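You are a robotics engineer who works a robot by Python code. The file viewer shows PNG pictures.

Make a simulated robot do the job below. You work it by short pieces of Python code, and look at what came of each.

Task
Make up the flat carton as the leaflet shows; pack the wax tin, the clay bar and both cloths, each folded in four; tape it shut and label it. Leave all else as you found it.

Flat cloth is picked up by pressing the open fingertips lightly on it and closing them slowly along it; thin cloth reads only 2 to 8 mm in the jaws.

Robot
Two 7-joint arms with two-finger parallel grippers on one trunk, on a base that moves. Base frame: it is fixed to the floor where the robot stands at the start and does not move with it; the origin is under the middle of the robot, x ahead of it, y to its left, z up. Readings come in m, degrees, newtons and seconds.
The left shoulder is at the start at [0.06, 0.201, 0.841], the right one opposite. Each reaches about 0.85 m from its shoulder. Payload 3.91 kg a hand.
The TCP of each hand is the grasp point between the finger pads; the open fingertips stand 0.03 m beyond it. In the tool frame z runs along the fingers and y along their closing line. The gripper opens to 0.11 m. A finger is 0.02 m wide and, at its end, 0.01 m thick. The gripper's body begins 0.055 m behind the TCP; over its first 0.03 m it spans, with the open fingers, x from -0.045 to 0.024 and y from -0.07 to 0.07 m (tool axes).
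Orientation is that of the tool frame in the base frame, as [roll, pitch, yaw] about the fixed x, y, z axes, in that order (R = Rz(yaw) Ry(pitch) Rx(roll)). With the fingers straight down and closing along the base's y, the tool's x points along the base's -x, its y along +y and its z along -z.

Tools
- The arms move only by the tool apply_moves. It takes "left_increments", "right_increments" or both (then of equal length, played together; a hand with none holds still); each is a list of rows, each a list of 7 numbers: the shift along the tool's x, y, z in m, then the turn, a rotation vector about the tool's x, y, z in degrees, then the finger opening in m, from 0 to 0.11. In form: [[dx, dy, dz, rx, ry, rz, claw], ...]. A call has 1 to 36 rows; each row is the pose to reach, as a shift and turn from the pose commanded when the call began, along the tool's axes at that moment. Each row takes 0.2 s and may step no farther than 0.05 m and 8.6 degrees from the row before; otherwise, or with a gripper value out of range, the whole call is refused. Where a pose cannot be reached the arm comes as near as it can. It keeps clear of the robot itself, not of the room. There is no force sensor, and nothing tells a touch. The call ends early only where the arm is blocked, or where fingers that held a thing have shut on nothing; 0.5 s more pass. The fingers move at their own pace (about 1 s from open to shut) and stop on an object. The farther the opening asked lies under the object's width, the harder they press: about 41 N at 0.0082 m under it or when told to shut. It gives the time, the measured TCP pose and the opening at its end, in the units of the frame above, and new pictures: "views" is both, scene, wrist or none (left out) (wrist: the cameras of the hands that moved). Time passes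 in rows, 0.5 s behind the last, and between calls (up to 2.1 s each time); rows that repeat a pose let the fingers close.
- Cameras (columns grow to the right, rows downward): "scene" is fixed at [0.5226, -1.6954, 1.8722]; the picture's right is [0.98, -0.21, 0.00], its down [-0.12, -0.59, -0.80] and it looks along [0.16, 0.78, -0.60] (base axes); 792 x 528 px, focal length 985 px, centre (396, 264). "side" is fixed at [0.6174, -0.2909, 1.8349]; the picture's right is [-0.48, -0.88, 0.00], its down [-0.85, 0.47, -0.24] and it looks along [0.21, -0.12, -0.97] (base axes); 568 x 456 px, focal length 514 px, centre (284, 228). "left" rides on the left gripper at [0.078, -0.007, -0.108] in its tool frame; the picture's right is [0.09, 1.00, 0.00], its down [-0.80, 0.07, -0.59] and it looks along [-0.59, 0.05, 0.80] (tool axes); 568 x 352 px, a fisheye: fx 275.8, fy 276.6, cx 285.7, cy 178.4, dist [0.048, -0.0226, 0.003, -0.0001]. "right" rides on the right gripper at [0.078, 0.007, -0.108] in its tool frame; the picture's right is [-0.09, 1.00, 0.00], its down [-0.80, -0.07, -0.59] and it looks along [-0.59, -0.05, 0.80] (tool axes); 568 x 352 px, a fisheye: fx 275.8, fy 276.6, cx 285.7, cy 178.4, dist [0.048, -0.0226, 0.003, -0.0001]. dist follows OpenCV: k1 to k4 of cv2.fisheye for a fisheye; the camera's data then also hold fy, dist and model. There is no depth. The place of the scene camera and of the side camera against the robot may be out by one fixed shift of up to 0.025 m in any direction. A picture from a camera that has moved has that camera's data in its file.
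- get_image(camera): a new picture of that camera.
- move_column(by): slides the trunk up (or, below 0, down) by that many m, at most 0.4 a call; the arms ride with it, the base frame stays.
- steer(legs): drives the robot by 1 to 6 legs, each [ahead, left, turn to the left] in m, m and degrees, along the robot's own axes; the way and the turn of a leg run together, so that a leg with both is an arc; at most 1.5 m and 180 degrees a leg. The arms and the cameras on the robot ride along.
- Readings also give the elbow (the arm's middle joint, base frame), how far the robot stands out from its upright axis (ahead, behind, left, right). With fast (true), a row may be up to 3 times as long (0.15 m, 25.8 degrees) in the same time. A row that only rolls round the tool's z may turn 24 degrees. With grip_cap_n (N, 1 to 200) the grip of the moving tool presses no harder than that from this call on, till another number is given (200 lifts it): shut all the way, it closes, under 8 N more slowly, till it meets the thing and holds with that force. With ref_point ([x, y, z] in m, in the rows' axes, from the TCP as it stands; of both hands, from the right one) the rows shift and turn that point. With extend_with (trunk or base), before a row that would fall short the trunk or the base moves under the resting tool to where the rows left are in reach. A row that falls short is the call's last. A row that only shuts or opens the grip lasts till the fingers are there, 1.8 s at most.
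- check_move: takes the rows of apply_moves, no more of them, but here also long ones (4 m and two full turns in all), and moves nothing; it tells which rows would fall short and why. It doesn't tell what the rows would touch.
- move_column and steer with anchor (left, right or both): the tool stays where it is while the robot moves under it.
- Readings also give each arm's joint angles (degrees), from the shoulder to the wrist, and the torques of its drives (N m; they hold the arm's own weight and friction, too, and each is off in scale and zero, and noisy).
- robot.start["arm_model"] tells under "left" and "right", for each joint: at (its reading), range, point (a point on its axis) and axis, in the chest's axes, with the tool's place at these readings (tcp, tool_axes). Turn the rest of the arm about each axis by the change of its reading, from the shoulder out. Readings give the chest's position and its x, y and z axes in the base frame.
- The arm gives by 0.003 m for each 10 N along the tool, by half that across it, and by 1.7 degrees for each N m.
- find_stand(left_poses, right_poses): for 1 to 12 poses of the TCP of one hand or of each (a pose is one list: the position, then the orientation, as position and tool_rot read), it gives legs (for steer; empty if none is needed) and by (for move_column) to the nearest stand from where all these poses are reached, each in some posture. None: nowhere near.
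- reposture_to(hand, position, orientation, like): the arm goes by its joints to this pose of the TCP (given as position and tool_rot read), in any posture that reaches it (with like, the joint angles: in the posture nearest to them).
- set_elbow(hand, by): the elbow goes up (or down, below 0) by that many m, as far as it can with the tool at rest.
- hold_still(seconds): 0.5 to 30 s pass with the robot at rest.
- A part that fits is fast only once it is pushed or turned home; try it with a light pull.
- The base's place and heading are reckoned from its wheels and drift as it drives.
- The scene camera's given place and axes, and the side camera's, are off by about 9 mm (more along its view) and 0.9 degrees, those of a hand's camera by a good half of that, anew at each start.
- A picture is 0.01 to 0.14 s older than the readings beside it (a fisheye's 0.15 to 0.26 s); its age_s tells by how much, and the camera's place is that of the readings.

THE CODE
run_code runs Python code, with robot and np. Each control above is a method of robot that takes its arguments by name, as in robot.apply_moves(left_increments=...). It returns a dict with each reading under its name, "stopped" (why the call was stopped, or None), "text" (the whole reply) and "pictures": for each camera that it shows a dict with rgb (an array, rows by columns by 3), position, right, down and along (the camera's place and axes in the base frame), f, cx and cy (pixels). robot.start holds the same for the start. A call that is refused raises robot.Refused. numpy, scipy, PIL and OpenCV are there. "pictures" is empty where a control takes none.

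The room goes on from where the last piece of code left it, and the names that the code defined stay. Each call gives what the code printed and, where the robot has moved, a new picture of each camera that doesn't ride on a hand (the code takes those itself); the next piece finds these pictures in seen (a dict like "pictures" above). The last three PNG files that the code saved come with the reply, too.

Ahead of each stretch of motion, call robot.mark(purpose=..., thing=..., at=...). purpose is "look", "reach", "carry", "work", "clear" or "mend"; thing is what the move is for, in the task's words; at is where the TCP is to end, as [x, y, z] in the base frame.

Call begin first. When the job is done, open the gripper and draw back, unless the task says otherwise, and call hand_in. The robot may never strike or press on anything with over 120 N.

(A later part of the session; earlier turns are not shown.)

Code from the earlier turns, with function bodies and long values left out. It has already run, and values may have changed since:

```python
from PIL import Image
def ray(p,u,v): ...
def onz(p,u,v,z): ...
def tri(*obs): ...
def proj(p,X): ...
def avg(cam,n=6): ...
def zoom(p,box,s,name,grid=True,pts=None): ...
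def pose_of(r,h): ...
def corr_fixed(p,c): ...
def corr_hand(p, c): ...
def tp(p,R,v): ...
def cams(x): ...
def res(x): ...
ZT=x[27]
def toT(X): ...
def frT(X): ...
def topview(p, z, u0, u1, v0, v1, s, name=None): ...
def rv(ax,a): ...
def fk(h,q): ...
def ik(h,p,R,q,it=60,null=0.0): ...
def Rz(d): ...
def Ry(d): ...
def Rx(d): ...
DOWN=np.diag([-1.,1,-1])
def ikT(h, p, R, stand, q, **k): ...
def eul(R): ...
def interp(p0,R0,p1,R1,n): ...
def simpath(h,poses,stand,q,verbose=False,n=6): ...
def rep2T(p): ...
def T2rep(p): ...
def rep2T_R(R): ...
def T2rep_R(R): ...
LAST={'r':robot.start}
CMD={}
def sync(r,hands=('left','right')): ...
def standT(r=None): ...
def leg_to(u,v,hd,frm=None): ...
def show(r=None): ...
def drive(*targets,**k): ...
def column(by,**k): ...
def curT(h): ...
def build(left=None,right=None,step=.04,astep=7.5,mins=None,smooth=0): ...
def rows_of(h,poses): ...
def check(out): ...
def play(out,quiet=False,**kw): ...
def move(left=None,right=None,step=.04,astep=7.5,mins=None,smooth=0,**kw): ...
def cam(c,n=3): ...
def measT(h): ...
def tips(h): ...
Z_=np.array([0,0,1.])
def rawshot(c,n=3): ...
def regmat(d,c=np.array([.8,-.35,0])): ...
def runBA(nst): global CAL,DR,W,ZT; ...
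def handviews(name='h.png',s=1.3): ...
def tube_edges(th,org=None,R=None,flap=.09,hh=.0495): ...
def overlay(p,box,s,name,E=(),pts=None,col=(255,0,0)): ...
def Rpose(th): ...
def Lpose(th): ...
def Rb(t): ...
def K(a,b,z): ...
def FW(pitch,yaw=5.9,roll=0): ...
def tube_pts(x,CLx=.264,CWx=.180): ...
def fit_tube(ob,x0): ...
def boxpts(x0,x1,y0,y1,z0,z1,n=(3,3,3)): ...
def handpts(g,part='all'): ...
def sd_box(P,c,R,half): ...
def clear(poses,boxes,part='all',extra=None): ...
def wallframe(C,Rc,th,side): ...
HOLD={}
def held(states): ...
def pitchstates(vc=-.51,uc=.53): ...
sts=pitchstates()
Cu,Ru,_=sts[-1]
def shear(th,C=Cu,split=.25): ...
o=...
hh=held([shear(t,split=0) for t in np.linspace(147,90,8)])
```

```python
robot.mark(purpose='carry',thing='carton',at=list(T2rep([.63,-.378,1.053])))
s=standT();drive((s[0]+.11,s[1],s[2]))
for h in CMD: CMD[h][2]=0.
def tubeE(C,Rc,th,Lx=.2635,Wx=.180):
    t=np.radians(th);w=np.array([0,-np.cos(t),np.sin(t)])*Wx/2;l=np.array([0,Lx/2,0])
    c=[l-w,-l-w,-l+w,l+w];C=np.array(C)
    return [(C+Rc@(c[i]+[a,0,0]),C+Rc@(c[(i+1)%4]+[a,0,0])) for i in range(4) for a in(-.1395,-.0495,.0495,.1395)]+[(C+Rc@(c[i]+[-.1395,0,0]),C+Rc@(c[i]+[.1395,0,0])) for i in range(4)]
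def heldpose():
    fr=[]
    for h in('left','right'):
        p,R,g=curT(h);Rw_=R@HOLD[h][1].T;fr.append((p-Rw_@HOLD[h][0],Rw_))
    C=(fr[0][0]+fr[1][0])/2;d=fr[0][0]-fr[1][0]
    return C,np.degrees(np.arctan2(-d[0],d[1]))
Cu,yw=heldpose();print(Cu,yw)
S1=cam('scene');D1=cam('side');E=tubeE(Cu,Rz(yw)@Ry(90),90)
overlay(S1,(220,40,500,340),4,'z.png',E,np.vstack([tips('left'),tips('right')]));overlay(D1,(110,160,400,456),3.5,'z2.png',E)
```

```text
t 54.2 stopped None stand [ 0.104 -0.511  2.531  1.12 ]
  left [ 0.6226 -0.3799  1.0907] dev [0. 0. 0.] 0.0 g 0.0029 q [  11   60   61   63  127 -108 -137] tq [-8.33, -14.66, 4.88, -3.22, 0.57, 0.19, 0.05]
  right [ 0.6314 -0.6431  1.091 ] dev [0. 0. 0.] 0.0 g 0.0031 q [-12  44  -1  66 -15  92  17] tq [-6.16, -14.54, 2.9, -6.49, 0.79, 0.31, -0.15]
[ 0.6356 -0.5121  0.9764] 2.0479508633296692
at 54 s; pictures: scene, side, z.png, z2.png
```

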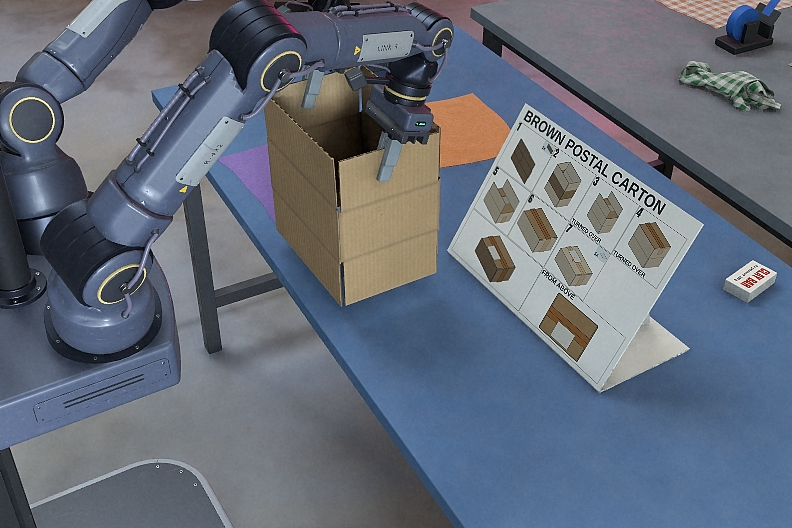

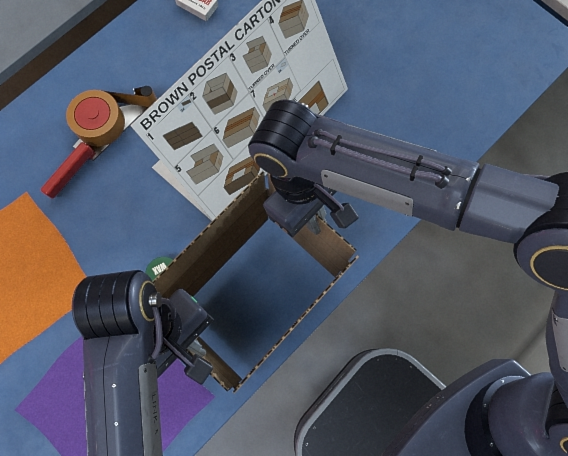

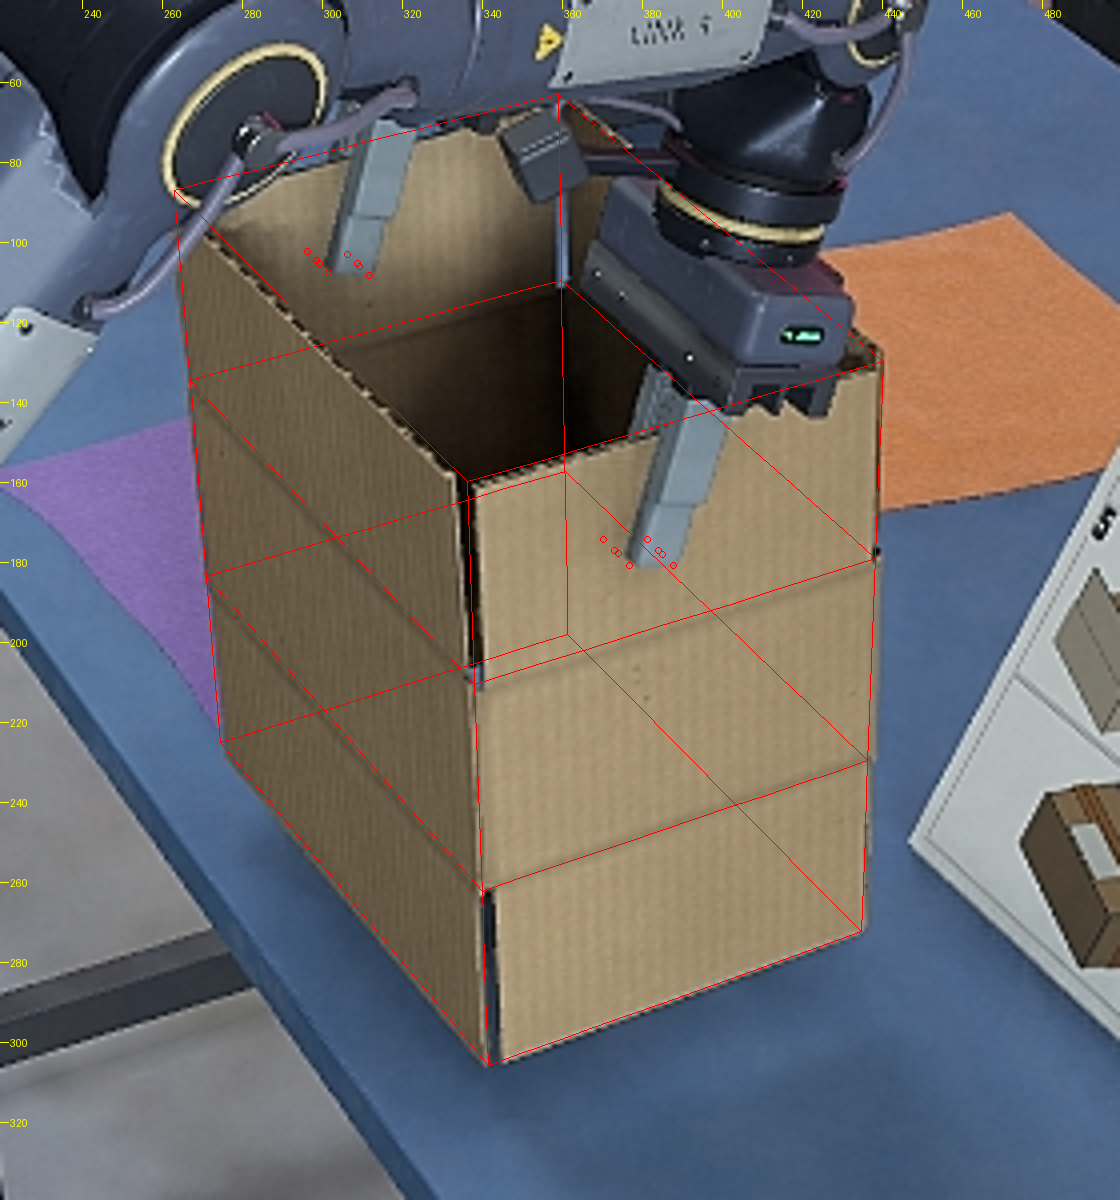

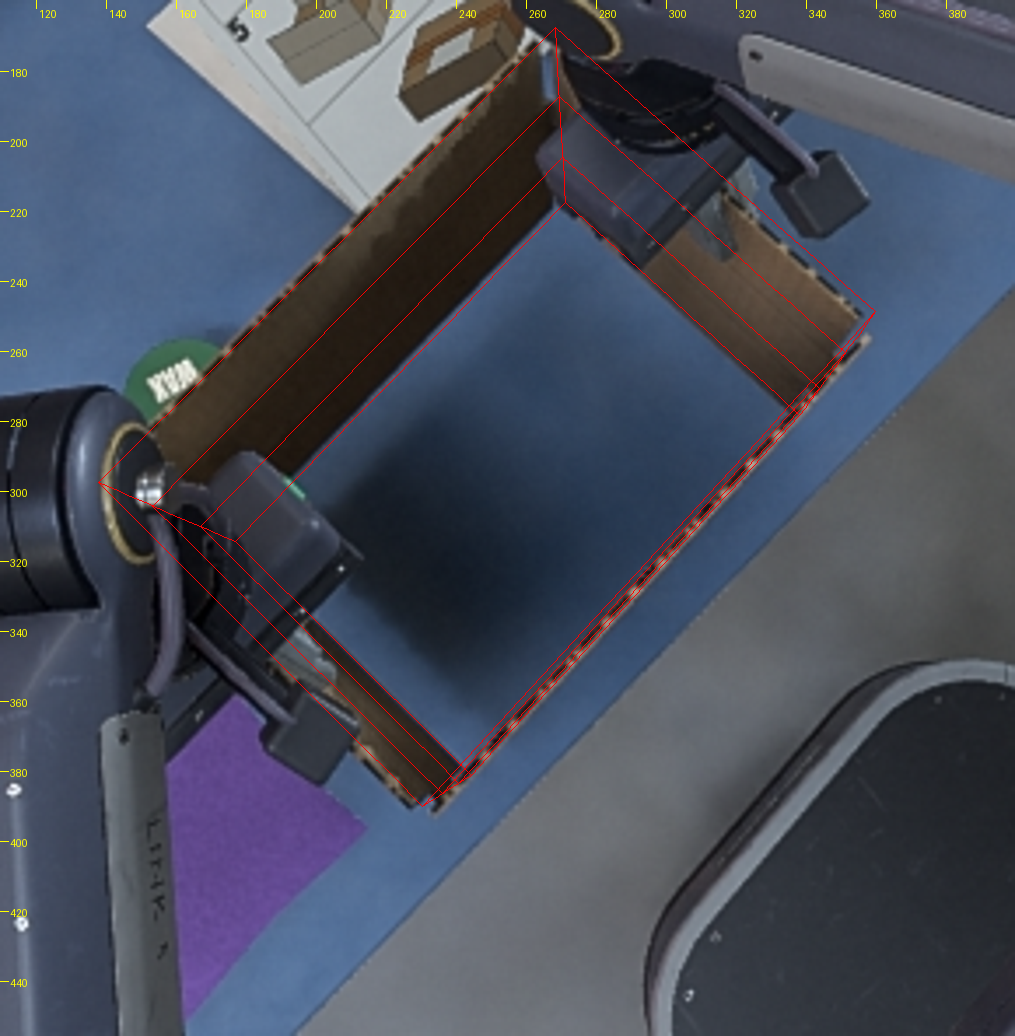

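```python
pL_,RL_,_=curT('left');pR_,RR_,_=curT('right')
move([(pL_-Z_*.03,RL_,0),(pL_-Z_*.039,RL_,0)],[(pR_-Z_*.03,RR_,0),(pR_-Z_*.039,RR_,0)],step=.02,mins=[2,2])
robot.mark(purpose='clear',thing='carton',at=list(T2rep(curT('right')[0])))
move(None,[(None,None,.09)])
Cu=Cu-Z_*.038
S1=cam('scene');D1=cam('side');E=tubeE(Cu,Rz(yw)@Ry(90),90)
overlay(D1,(110,160,400,456),3.5,'z2.png',E)
```

```text
t 55.2 stopped None stand [ 0.105 -0.511  2.431  1.121]
  left [ 0.6247 -0.3814  1.0577] dev [ 0.0022 -0.0015  0.006 ] 0.5 g 0.0029 q [  12   62   60   64  126 -105 -137] tq [-5.4, -8.34, 1.01, -1.0, -0.35, 1.04, -0.04]
  right [ 0.6327 -0.6446  1.0558] dev [ 0.0014 -0.0014  0.0038] 0.5 g 0.0031 q [-10  46  -1  68 -15  88  17] tq [-6.29, -10.3, 2.84, -4.14, 1.06, -0.83, -0.03]
t 56.6 stopped None stand [ 0.105 -0.511  2.531  1.12 ]
  left [ 0.6256 -0.3812  1.0577] dev [ 0.003  -0.0014  0.006 ] 0.5 g 0.0029 q [  12   62   60   64  126 -105 -137] tq [-4.69, -9.05, 1.02, -0.66, -0.33, 1.01, 0.04]
  right [ 0.6335 -0.6422  1.0506] dev [ 0.0021  0.001  -0.0014] 0.7 g 0.0902 q [-10  46  -1  68 -15  87  17] tq [-5.53, -16.37, 2.09, -5.94, 0.07, 0.39, -0.01]
at 57 s; pictures: scene, side, z2.png
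```

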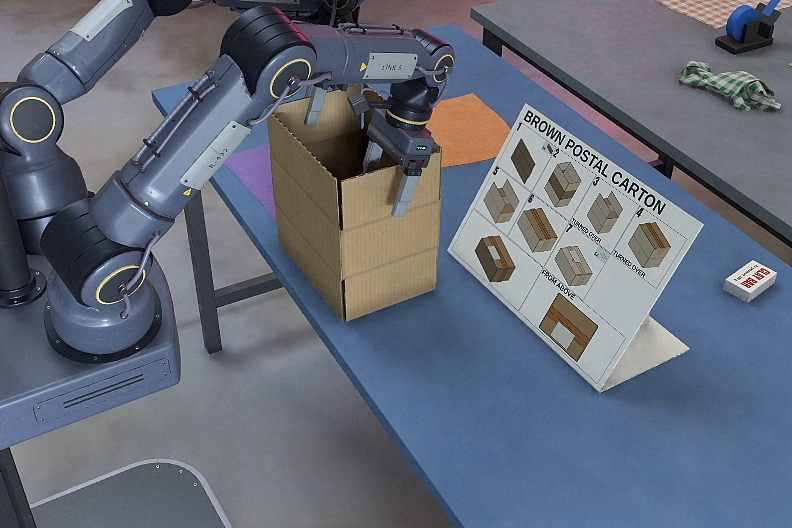

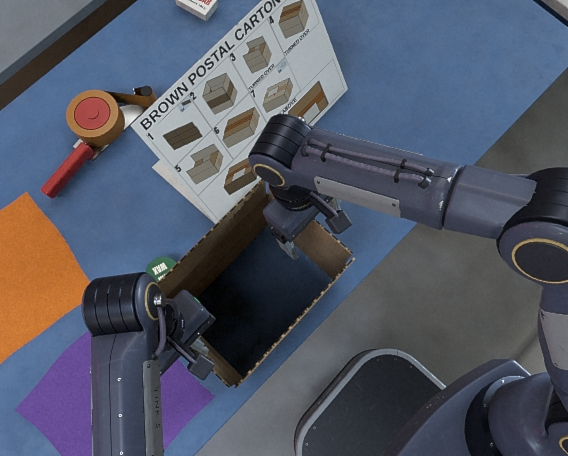

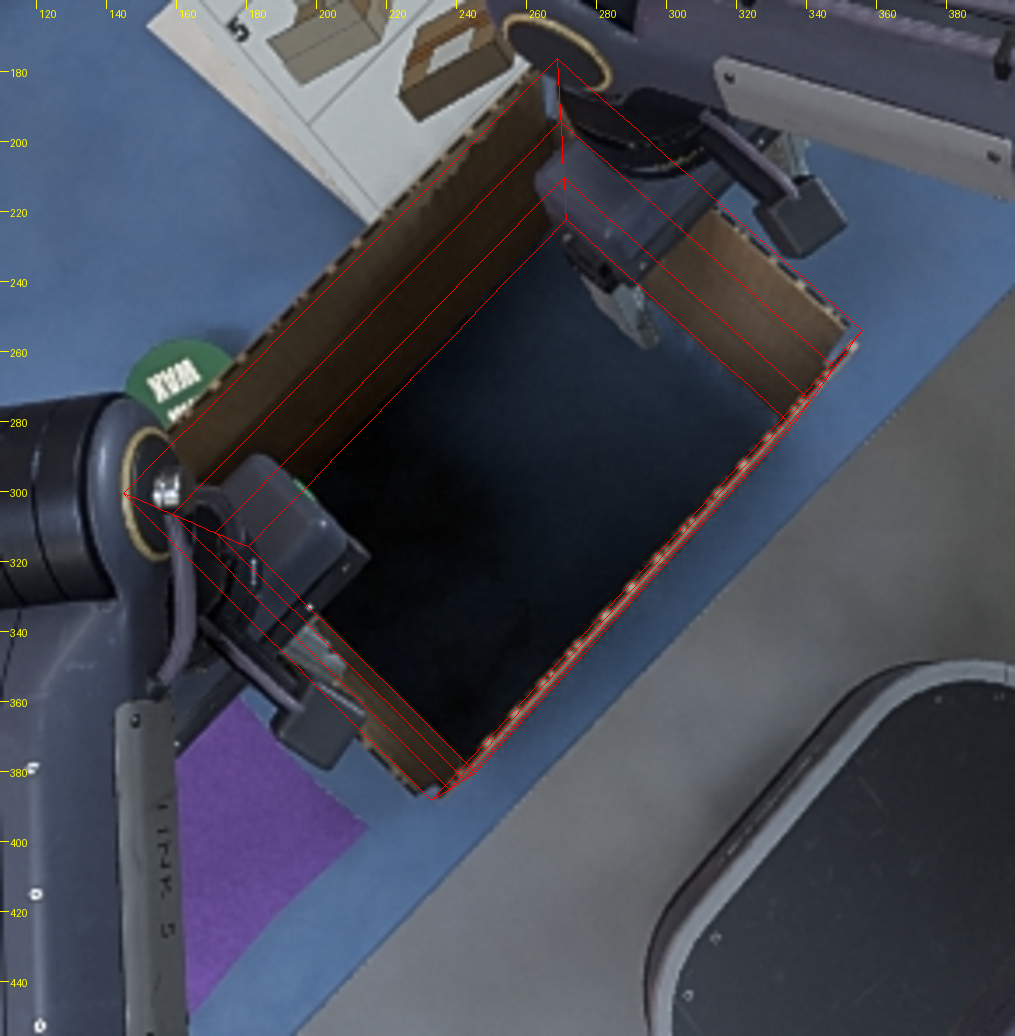

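```python
for h in CMD: CMD[h][0]=CMD[h][0]+T2rep_R(np.array([.003,0,-.0024]))
def chest_frame(r):
    ax=np.array(r['chest axes']);x,y,hd=r['robot x, y, heading']
    # yaw from the chest's axes (rows are base components or axes; take the sign from the heading)
    a=np.degrees(np.arctan2(ax[0][1],ax[0][0]))
    return np.array([x,y,r['chest position'][2]]),Rz((a+hd)/2)
def carry_cmd(r0,r1,hands=('left','right')):
    c0,R0_=chest_frame(r0);c1,R1_=chest_frame(r1)
    for h in hands:
        p,R,g=CMD[h];CMD[h]=[c1+R1_@R0_.T@(p-c0),R1_@R0_.T@R,g]
def drive(*targets,anchor=None):
    legs=[];s=standT();r0=LAST['r']
    for t in targets:
        legs.append(leg_to(*t,frm=s));s=t
    r=robot.steer(legs=legs,**({'anchor':anchor} if anchor else {}));LAST['r']=r
    carry_cmd(r0,r,[h for h in('left','right') if anchor not in(h,'both')]);show(r)
    if r['stopped']: print(r['text'])
    return r
def column(by,anchor=None):
    r0=LAST['r'];r=robot.move_column(by=by,**({'anchor':anchor} if anchor else {}));LAST['r']=r
    carry_cmd(r0,r,[h for h in('left','right') if anchor not in(h,'both')]);show(r);return r
pL_,RL_,_=curT('left')
robot.mark(purpose='clear',thing='carton',at=list(T2rep(pL_+Z_*.007)))
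move([(pL_+Z_*.006,RL_,0),(None,None,.09)],None)
S1=cam('scene');D1=cam('side')
overlay(D1,(110,160,400,456),3.5,'z2.png',E)
```

```text
t 58.7 stopped None stand [ 0.105 -0.511  2.531  1.12 ]
  left [ 0.6248 -0.3794  1.0554] dev [-0.0008  0.0004  0.0001] 0.3 g 0.0897 q [  13   62   60   65  126 -104 -137] tq [-6.52, -16.16, 4.75, -2.7, 0.18, -0.35, 0.1]
  right [ 0.6336 -0.6425  1.0506] dev [-0.0008  0.0006  0.001 ] 0.7 g 0.0902 q [-10  46  -1  69 -15  87  17] tq [-5.42, -15.78, 2.0, -6.04, 0.07, 0.37, 0.0]
at 59 s; pictures: scene, side, z2.png
```

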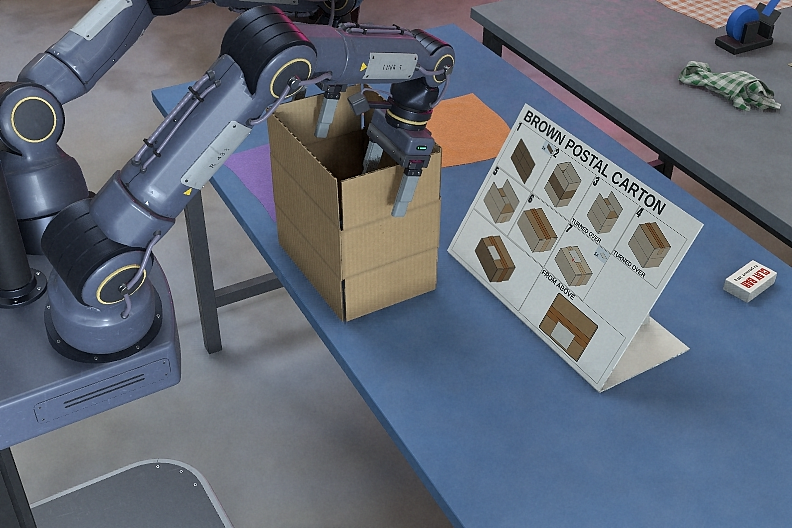

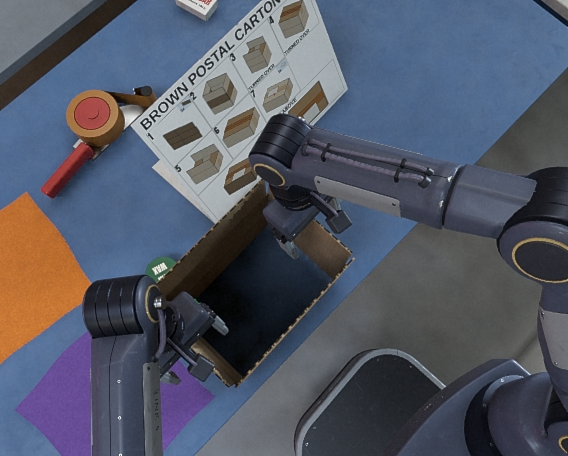

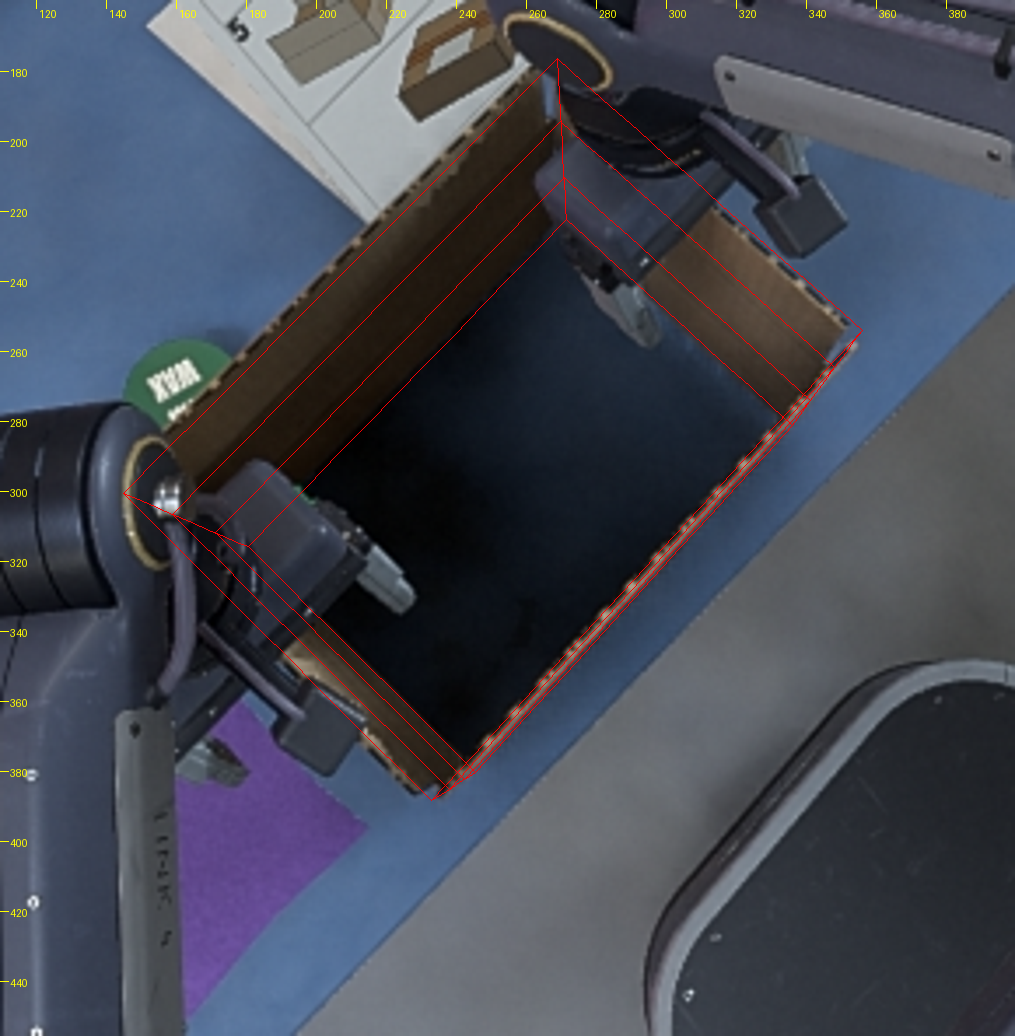

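```python
BX={'c':np.array([Cu[0]+.001,Cu[1]-.001,0]),'yaw':2.0,'zh':ZT+.189}
def Bp(u,v,z): return BX['c']+Rz(BX['yaw'])@np.array([u,v,0])+Z_*z
def minor(side,phi,r=.065,alpha=20,du=.022,gap=0.,pitch=93):
    a=np.radians(phi);d=np.array([0,-side*np.sin(a),np.cos(a)]);n=np.array([0,side*np.cos(a),np.sin(a)])
    tip=np.array([du,side*.1315,BX['zh']])+d*r+n*(.0016+gap+.01*abs(np.cos(np.radians(phi+alpha))))
    R=Rz(BX['yaw'])@Rx(-side*alpha)@Ry(pitch-90)@DOWN
    return (Bp(*tip)-R[:,2]*.03,R,0.)
W_={}
for h,side in(('left',1),('right',-1)):
    p,R,g=curT(h)
    w=[(Bp(0.0,side*.145,BX['zh']+.128),Rz(2)@Rx(-side*4)@Ry(10)@DOWN,.07),(Bp(.015,side*.175,BX['zh']+.128),Rz(2)@Rx(-side*12)@Ry(5)@DOWN,.03),minor(side,0,r=.068,gap=.02)]
    w+=[minor(side,ph) for ph in range(0,101,10)]
    W_[h]=w
o=build(W_['left'],W_['right'],step=.03,mins=[2,2,3]+[1]*11);check(o)
TUBE=(Bp(0,0,ZT+.1395),Rz(2),np.array([.092,.135,.1395]))
print(clear(o['right'][:9],[TUBE]))
for h in W_: simpath(h,[w[:2] for w in W_[h]][::4],standT(),LAST['r'][h+'_joint angles'],True,n=4)
```

```text
19 rows: every row is in reach
[-0.037 -0.014  0.009  0.011  0.016  0.012  0.015  0.018 -0.002]
left [ 0.631 -0.368  1.116] err 0.0000 mar 11 [  15.   57.   66.   64.  124. -104. -139.] elb [ 0.42 -0.16  1.27]
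left [ 0.655 -0.372  1.082] err 0.0000 mar 25 [  26.   63.   76.   70.  122.  -90. -140.] elb [ 0.42 -0.12  1.22]
left [ 0.657 -0.417  1.062] err 0.0000 mar 28 [  22.   67.   76.   71.  118.  -87. -135.] elb [ 0.44 -0.14  1.2 ]
left [ 0.657 -0.436  1.021] err 0.0000 mar 32 [  21.   71.   74.   73.  115.  -83. -134.] elb [ 0.45 -0.15  1.18]
right [ 0.642 -0.658  1.116] err 0.0000 mar 28 [-10.  39.  -2.  66. -13.  87.  12.] elb [ 0.38 -0.75  1.38]
right [ 0.665 -0.653  1.082] err 0.0000 mar 42 [-1. 39.  2. 71. -1. 73.  3.] elb [ 0.39 -0.79  1.37]
right [ 0.663 -0.607  1.062] err 0.0000 mar 47 [-5. 42.  2. 73. -1. 68.  8.] elb [ 0.4  -0.77  1.36]
right [ 0.663 -0.589  1.021] err 0.0000 mar 53 [-5. 46.  2. 75. -1. 62.  8.] elb [ 0.41 -0.76  1.35]
at 59 s; pictures: scene, side
```

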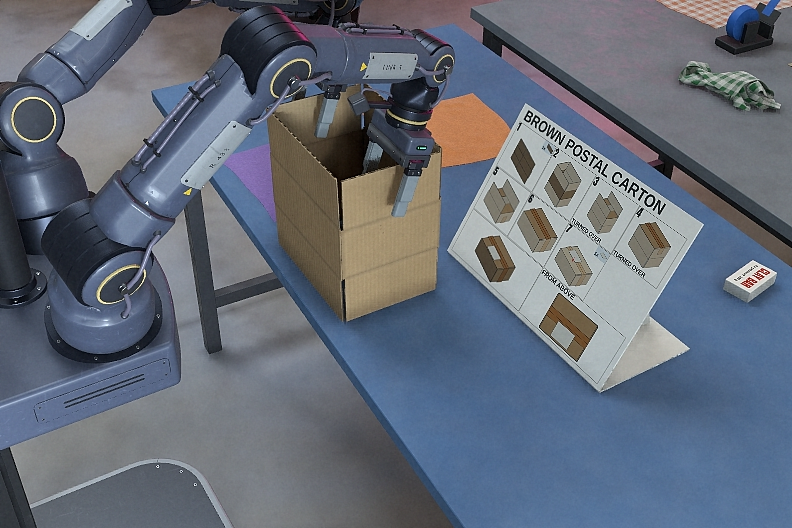

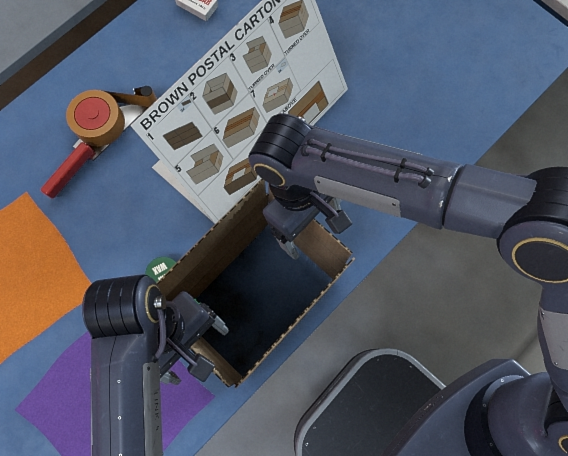

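```python
for h in W_:
    w=W_[h];w[0]=(w[0][0],w[0][1],.05);w[1]=(w[1][0],w[1][1],0.)
robot.mark(purpose='reach',thing='short bottom flaps',at=list(T2rep(W_['left'][2][0])))
move(W_['left'][:2],W_['right'][:2],step=.025,mins=[3,3],quiet=True)
robot.mark(purpose='work',thing='short bottom flaps',at=list(T2rep(W_['left'][-1][0])))
move(W_['left'][2:],W_['right'][2:],step=.025,mins=[2,2]+[1]*10)
handviews();
```

```text
t 64.3 stopped None stand [ 0.105 -0.511  2.531  1.12 ]
  left [ 0.6566 -0.4357  1.0136] dev [-0.0008  0.0001  0.0023] 0.3 g 0.0 q [  21   66   65   76  123  -76 -136] tq [-7.21, -13.02, 4.93, -1.39, 0.4, 0.64, 0.12]
  right [ 0.6623 -0.5888  1.0139] dev [-0.0005  0.      0.0026] 0.5 g 0.0 q [-4 45  5 77 -3 61  9] tq [-5.54, -13.24, 3.37, -4.31, 0.61, 0.06, -0.05]
at 64 s; pictures: scene, side, h.png
```

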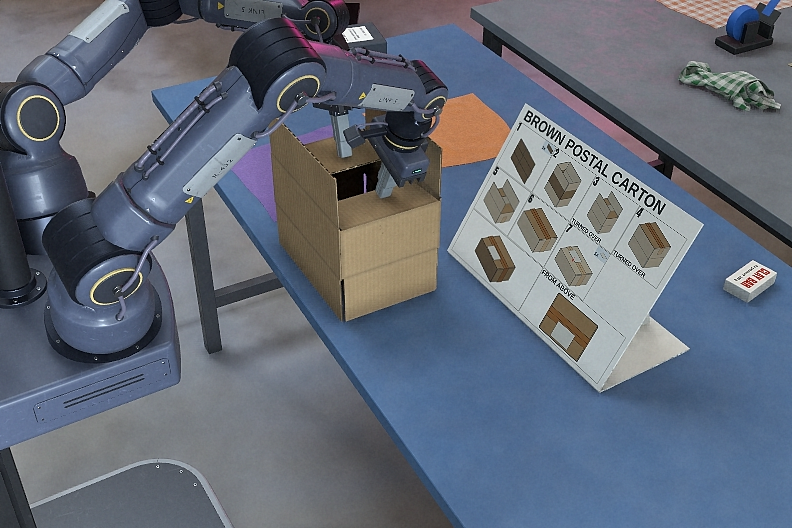

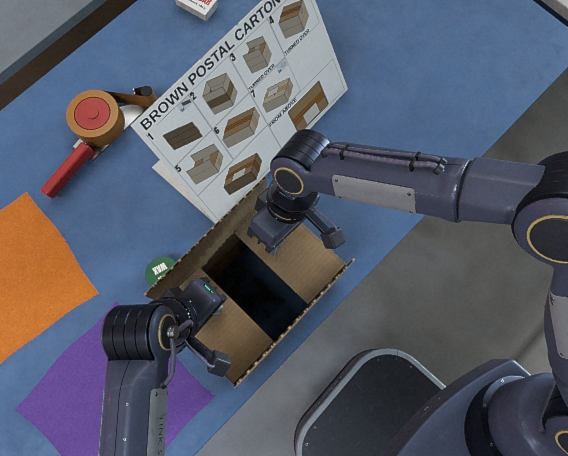

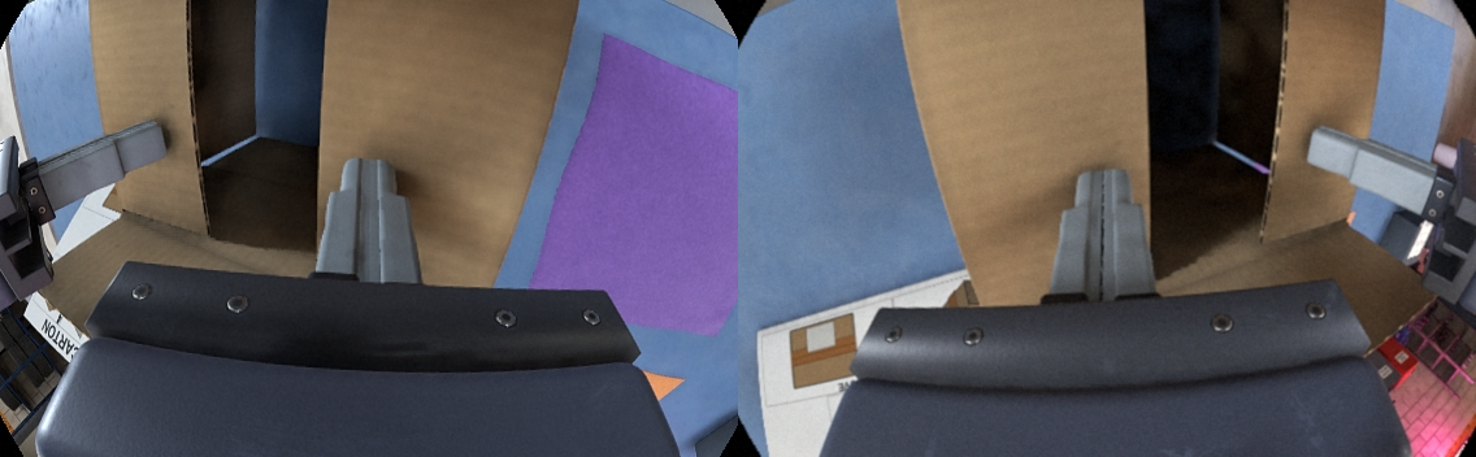

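```python
move([minor(1,104)],[minor(-1,104)],mins=[2])
```

```text
t 65.2 stopped None stand [ 0.105 -0.511  2.531  1.12 ]
  left [ 0.6566 -0.4353  1.0101] dev [-0.0008  0.0002  0.0028] 0.4 g 0.0 q [  21   66   65   76  122  -76 -136] tq [-6.43, -13.02, 4.51, -1.24, 0.29, 0.34, 0.07]
  right [ 0.6622 -0.5889  1.0101] dev [-0.0006  0.0003  0.0028] 0.6 g 0.0 q [-4 46  5 77 -3 60  9] tq [-5.23, -13.51, 2.97, -5.1, 0.44, 0.14, -0.02]
at 65 s; pictures: scene, side
```

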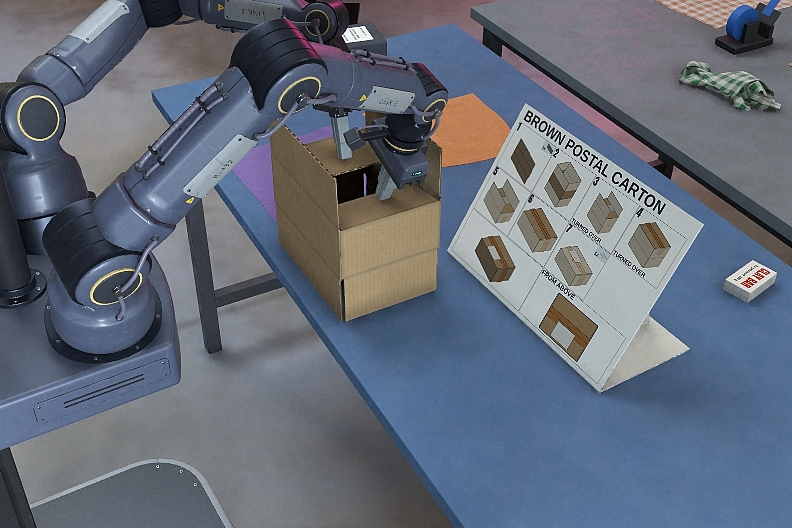

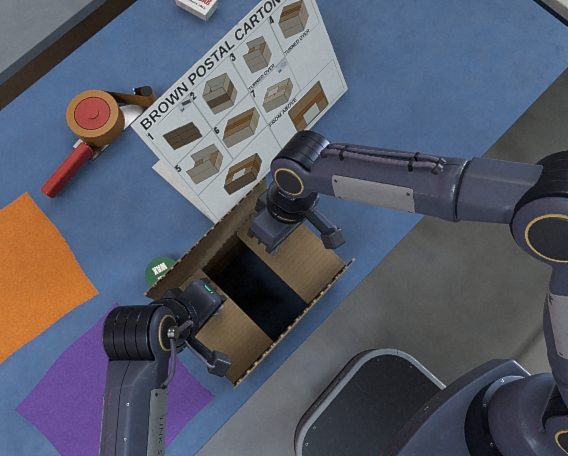

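```python
move([minor(1,p) for p in(112,120,120)],[minor(-1,p) for p in(112,120,120)])
robot.mark(purpose='clear',thing='short bottom flaps',at=list(T2rep(minor(1,50)[0])))
move([minor(1,p) for p in(105,90,75,60,48)],[minor(-1,p) for p in(105,90,75,60,48)])
def boxE(ph=(0,0,0,0),zh=None,hgt=.099,fl=.09):
    zh=BX['zh'] if zh is None else zh;a,b=.09,.13175
    c=[(a,b),(a,-b),(-a,-b),(-a,b)];E=[]
    for i in range(4):
        E+=[(Bp(*c[i],zh),Bp(*c[(i+1)%4],zh)),(Bp(*c[i],zh),Bp(*c[i],ZT))]
    # flaps: left minor, right minor, near major, far major
    for k,(ax,s) in enumerate([(1,1),(1,-1),(0,-1),(0,1)]):
        t=np.radians(ph[k]);h_=(a,b)[ax];w=(b,a)[ax]-.004
        def pt(r,e):
            q=[0,0];q[ax]=s*(h_-r*np.sin(t));q[1-ax]=e*w;return Bp(*q,zh+r*np.cos(t))
        E+=[(pt(0,1),pt(fl,1)),(pt(fl,1),pt(fl,-1)),(pt(fl,-1),pt(0,-1))]
    return E
S1=cam('scene');D1=cam('side');E=boxE((80,80,0,0))
overlay(S1,(250,90,470,330),5,'z.png',E);handviews();
```

```text
t 66.0 stopped None stand [ 0.105 -0.511  2.531  1.12 ]
  left [ 0.6563 -0.4327  0.9946] dev [-0.001  -0.0011  0.003 ] 0.5 g 0.0 q [  22   67   64   77  122  -74 -136] tq [-5.55, -13.31, 4.33, -1.18, 0.22, -0.09, 0.09]
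  right [ 0.6616 -0.5921  0.9946] dev [-0.0013  0.001   0.003 ] 0.6 g 0.0 q [-3 47  4 78 -3 58  8] tq [-5.42, -13.98, 2.6, -4.71, 0.35, 0.06, -0.02]
t 67.5 stopped None stand [ 0.104 -0.511  2.531  1.12 ]
  left [ 0.6559 -0.415   1.0646] dev [-0.0008  0.0003  0.001 ] 0.5 g 0.0 q [  22   61   69   73  126  -82 -138] tq [-6.78, -14.89, 5.28, -2.48, 0.26, 0.08, 0.15]
  right [ 0.6629 -0.6089  1.0651] dev [-0.0006  0.0003  0.0015] 0.7 g 0.0 q [-4 41  5 74 -2 69  9] tq [-5.05, -14.9, 2.51, -6.34, 0.33, 0.1, 0.0]
at 67 s; pictures: scene, side, z.png, h.png
```

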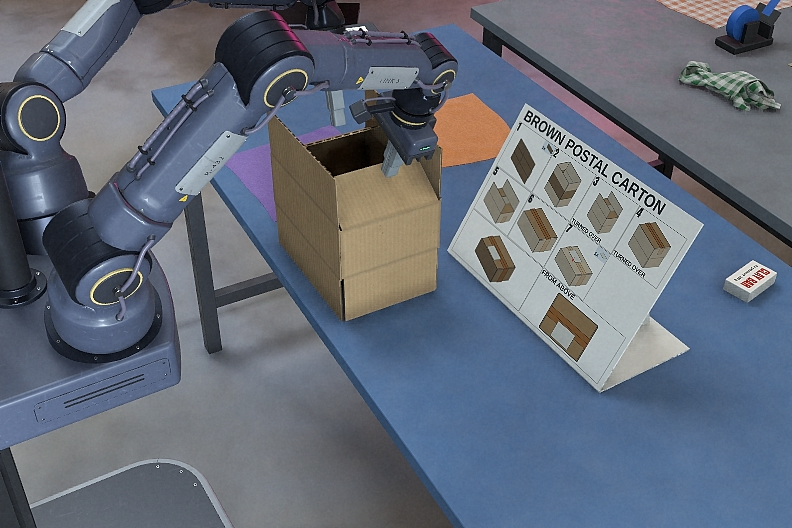

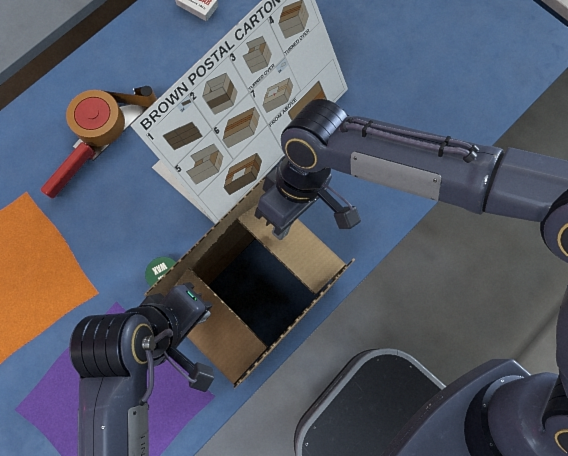

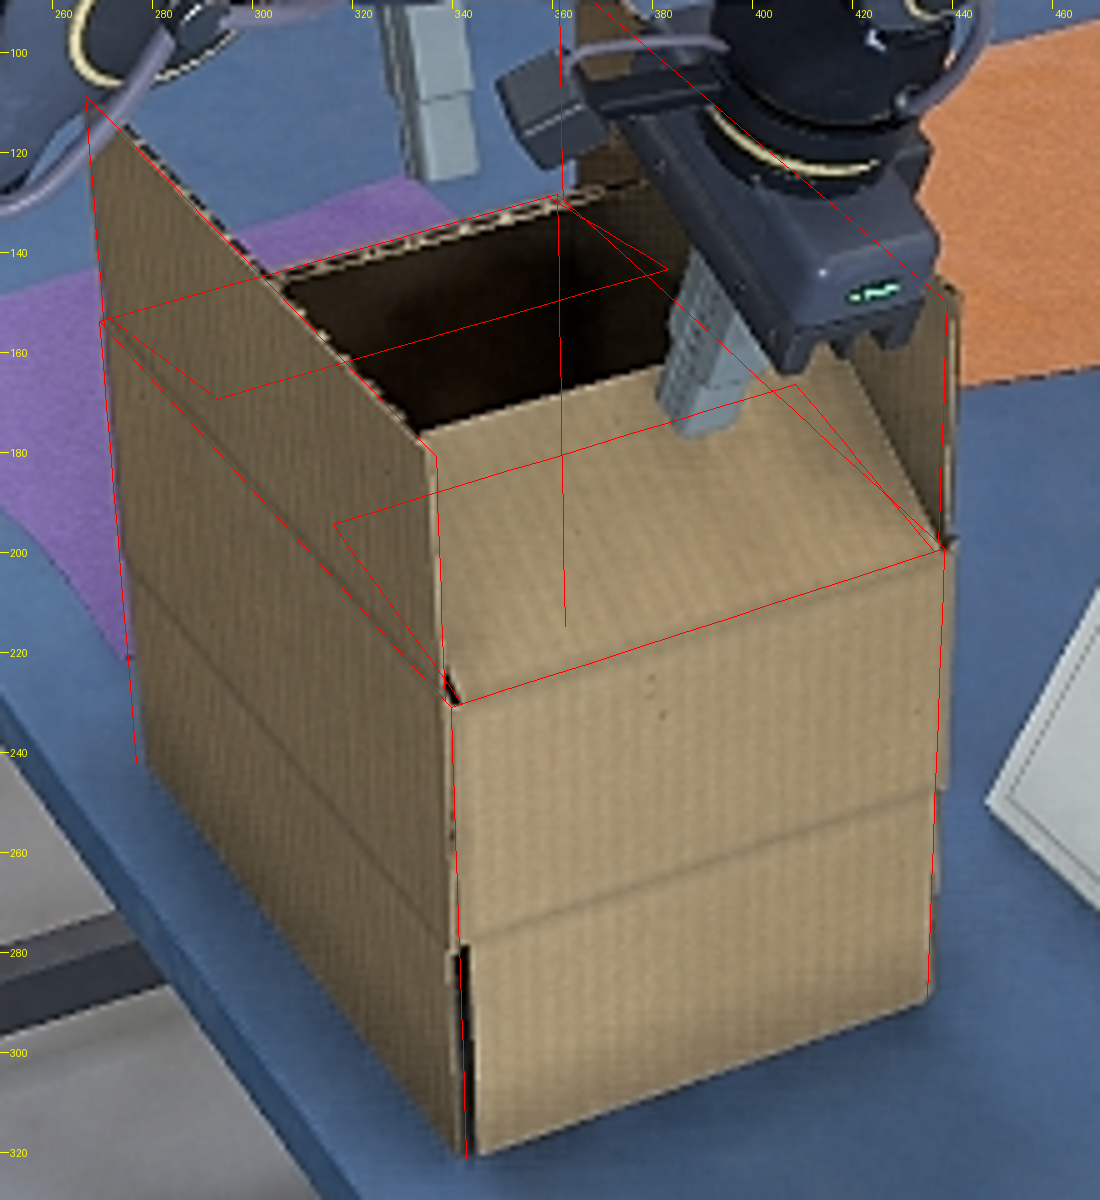

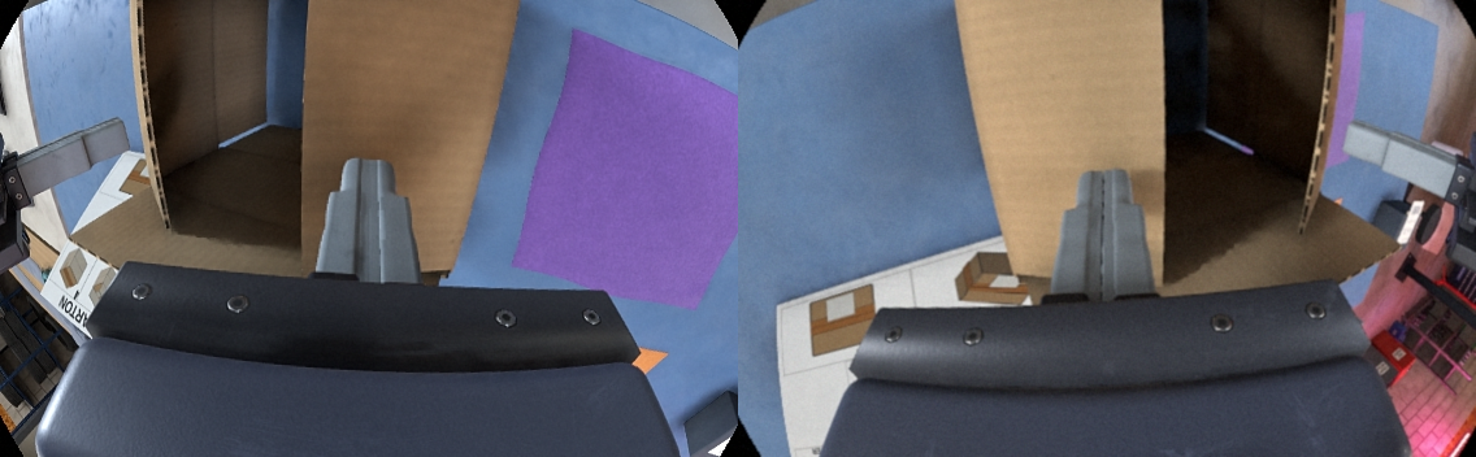

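```python
def flap_angle(p,uv,which):
    best=None
    for ph in np.arange(-20,170,.5):
        a=[0,0,0,0];a[which]=ph;e=boxE(a)[8+3*which+1]
        q=proj(p,np.linspace(e[0],e[1],200));d=np.linalg.norm(q-uv,axis=1).min()
        if best is None or d<best[0]: best=(d,ph)
    return best
zoom(D1,(150,180,370,400),5,'z.png')
print(flap_angle(S1,(330,138.5),0),flap_angle(S1,(360,168.5),1))
R1=cam('right');L1=cam('left')
print(flap_angle(R1,(1163/1.3-568,100/1.3),1),flap_angle(R1,(1328/1.3-568,100/1.3),0),flap_angle(L1,(305/1.3,100/1.3),0),flap_angle(L1,(143/1.3,100/1.3),1))
```

```text
(np.float64(0.2237560220844894), np.float64(58.5)) (np.float64(0.08289416057531114), np.float64(13.0))
(np.float64(0.1262107998771279), np.float64(68.0)) (np.float64(0.320936234805333), np.float64(58.0)) (np.float64(0.43847540685400005), np.float64(60.0)) (np.float64(0.39993241665766355), np.float64(57.5))
at 67 s; pictures: z.png
```

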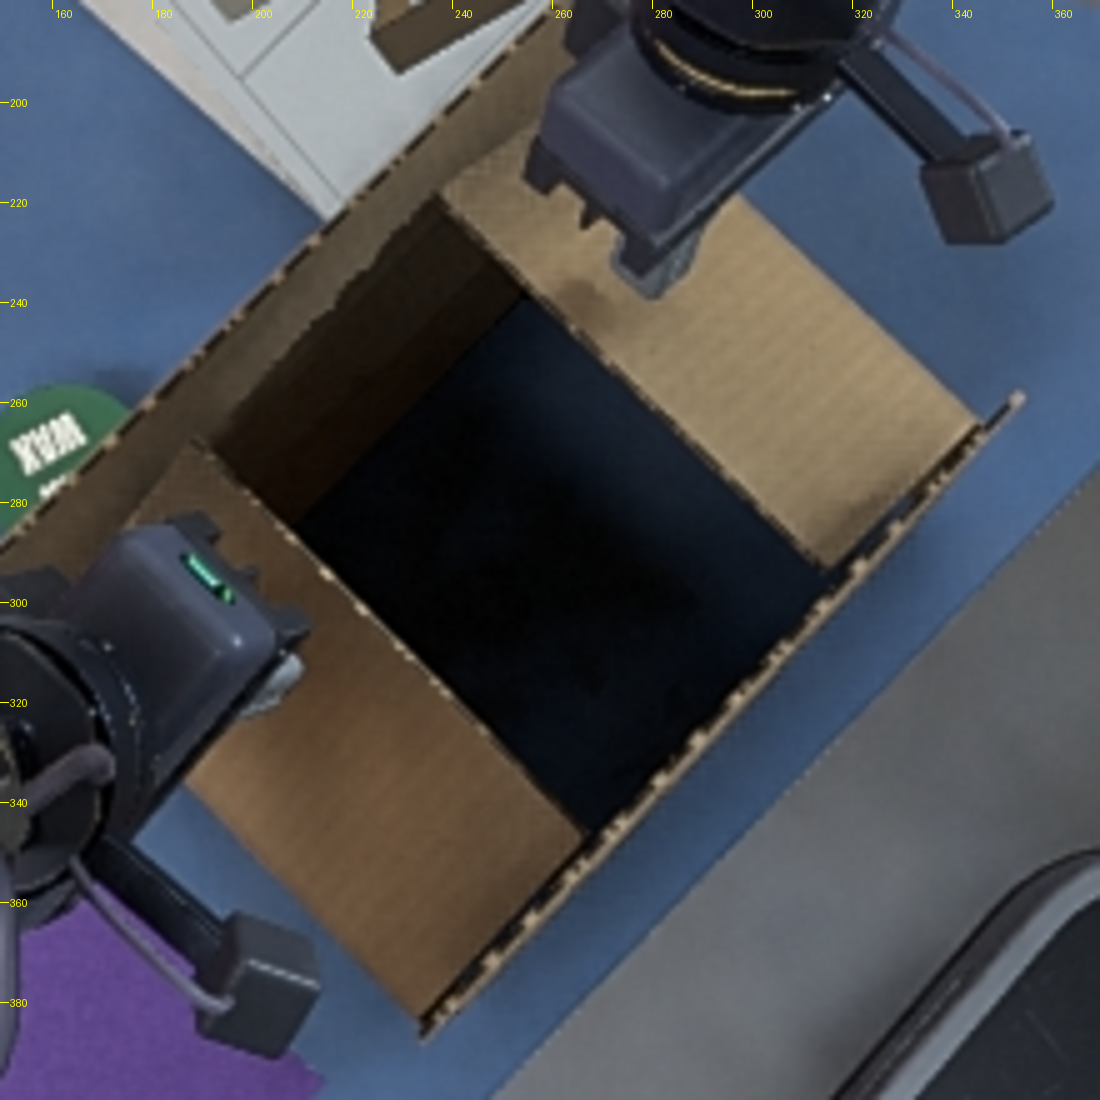

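```python
def touch(pt,n,R,g=0.,gap=0.):
    ext=.01*abs(n@R[:,0])+(g/2+.0095)*abs(n@R[:,1])
    return (pt+n*(.0016+gap+ext)-R[:,2]*.03,R,g)
def HR(alpha=0,pitch=90,yaw=0):  # alpha>0: wrist leans to the left (+v)
    return Rz(BX['yaw'])@Rx(-alpha)@Ry(pitch-90)@Rz(yaw)@DOWN
def major(s,phi,v,R,r=.07,gap=0.,g=0.):  # s=-1 near, +1 far
    a=np.radians(phi);Y=Rz(BX['yaw'])
    d=Y@np.array([-s*np.sin(a),0,np.cos(a)]);n=Y@np.array([s*np.cos(a),0,np.sin(a)])
    return touch(Bp(s*.09,v,BX['zh']+.002)+d*r,n,R,g,gap)
def pairclear(o):
    from scipy.spatial.distance import cdist
    out=[]
    n=len(next(iter(o.values())))
    for i in range(n):
        P_=[]
        for h in('left','right'):
            p,R,g=o[h][i] if h in o else curT(h);P_.append(p+handpts(g)@R.T)
        out.append(cdist(*P_).min())
    return np.round(out,3)
zh=BX['zh']
Lw=[(Bp(.027,.085,zh+.115),HR(12,92),.06),(Bp(.03,.02,zh+.10),HR(0,92),.11),(Bp(.03,.012,zh+.07),HR(0,92),.11),(Bp(.03,.004,zh+.045),HR(0,92),.11),(Bp(.03,0,zh+.026),HR(0,92),.11)]
Rw=[minor(-1,65,r=.058,alpha=30),minor(-1,85,r=.048,alpha=40),minor(-1,92,r=.045,alpha=42),None,None]
o1=build(Lw,Rw,step=.025,mins=[3,3,2,1,1]);check(o1);print(pairclear(o1))
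WALLS=[(Bp(s*.09,0,ZT+.1395),Rz(2),np.array([.002,.132,.1395])) for s in(1,-1)]
print(clear(o1['left'],WALLS),clear(o1['right'],WALLS))
```

```text
11 rows: every row is in reach
[0.097 0.098 0.101 0.08  0.058 0.035 0.034 0.033 0.026 0.019 0.012]
[0.048 0.052 0.052 0.05  0.049 0.048 0.048 0.039 0.027 0.016 0.009] [0.027 0.021 0.019 0.015 0.015 0.015 0.014 0.014 0.014 0.014 0.014]
at 67 s; pictures: scene, side
```

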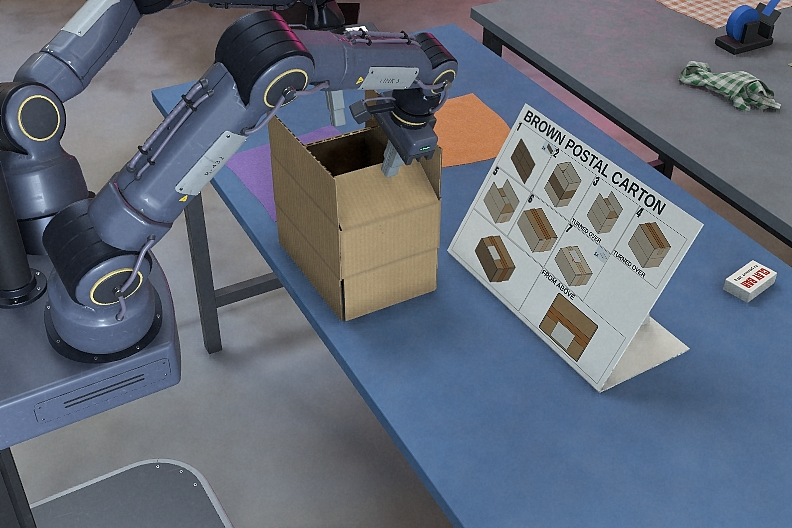

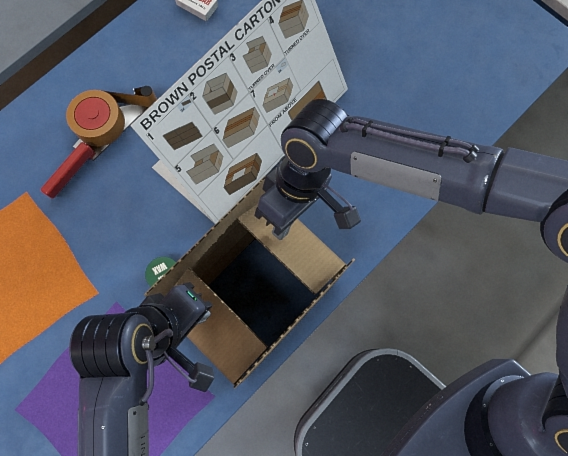

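```python
Lw=[(p-Rz(2)@np.array([.004,0,0]),R,g) for p,R,g in Lw]
o1=build(Lw,Rw,step=.025,mins=[3,3,2,1,1])
robot.mark(purpose='work',thing='short bottom flaps',at=list(T2rep(Lw[-1][0])))
play(o1)
Rm=HR(-35,85)
pR_,RR_,_=curT('right')
Rw=[(Bp(.015,-.16,zh+.06),HR(-40,92),0),(Bp(-.02,-.175,zh+.125),HR(-36,88),0),(Bp(-.10,-.165,zh+.125),Rm,0),major(-1,0,-.105,Rm,gap=.015)]+[major(-1,ph,-.105,Rm) for ph in range(0,91,10)]
o2=build(None,Rw,step=.035,mins=[2,2,2,2]+[1]*10);check(o2);print(pairclear(o2));print(clear(o2['right'],WALLS))
handviews();
```

```text
t 70.3 stopped None stand [ 0.105 -0.511  2.531  1.12 ]
  left [ 0.6616 -0.5131  1.0161] dev [-0.001  -0.0009  0.0022] 0.3 g 0.1097 q [  -2   70   55   63  115  -89 -126] tq [-6.89, -14.66, 4.15, -2.3, 0.18, 0.25, 0.11]
  right [ 0.6626 -0.6185  1.0178] dev [-0.0012  0.      0.0006] 0.9 g 0.0 q [ 14  46  15  78  13  63 -10] tq [-5.79, -16.39, 3.51, -5.5, 0.51, 0.32, 0.06]
20 rows: every row is in reach
[0.036 0.063 0.068 0.074 0.081 0.086 0.099 0.116 0.105 0.086 0.081 0.08  0.077 0.066 0.057 0.051 0.042 0.033 0.03  0.031]
[ 0.032  0.061  0.075  0.071  0.064  0.039  0.02   0.019  0.005  0.015 -0.     0.006 -0.002  0.01   0.021  0.031  0.038  0.038  0.037  0.035]
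at 70 s; pictures: scene, side, h.png
```

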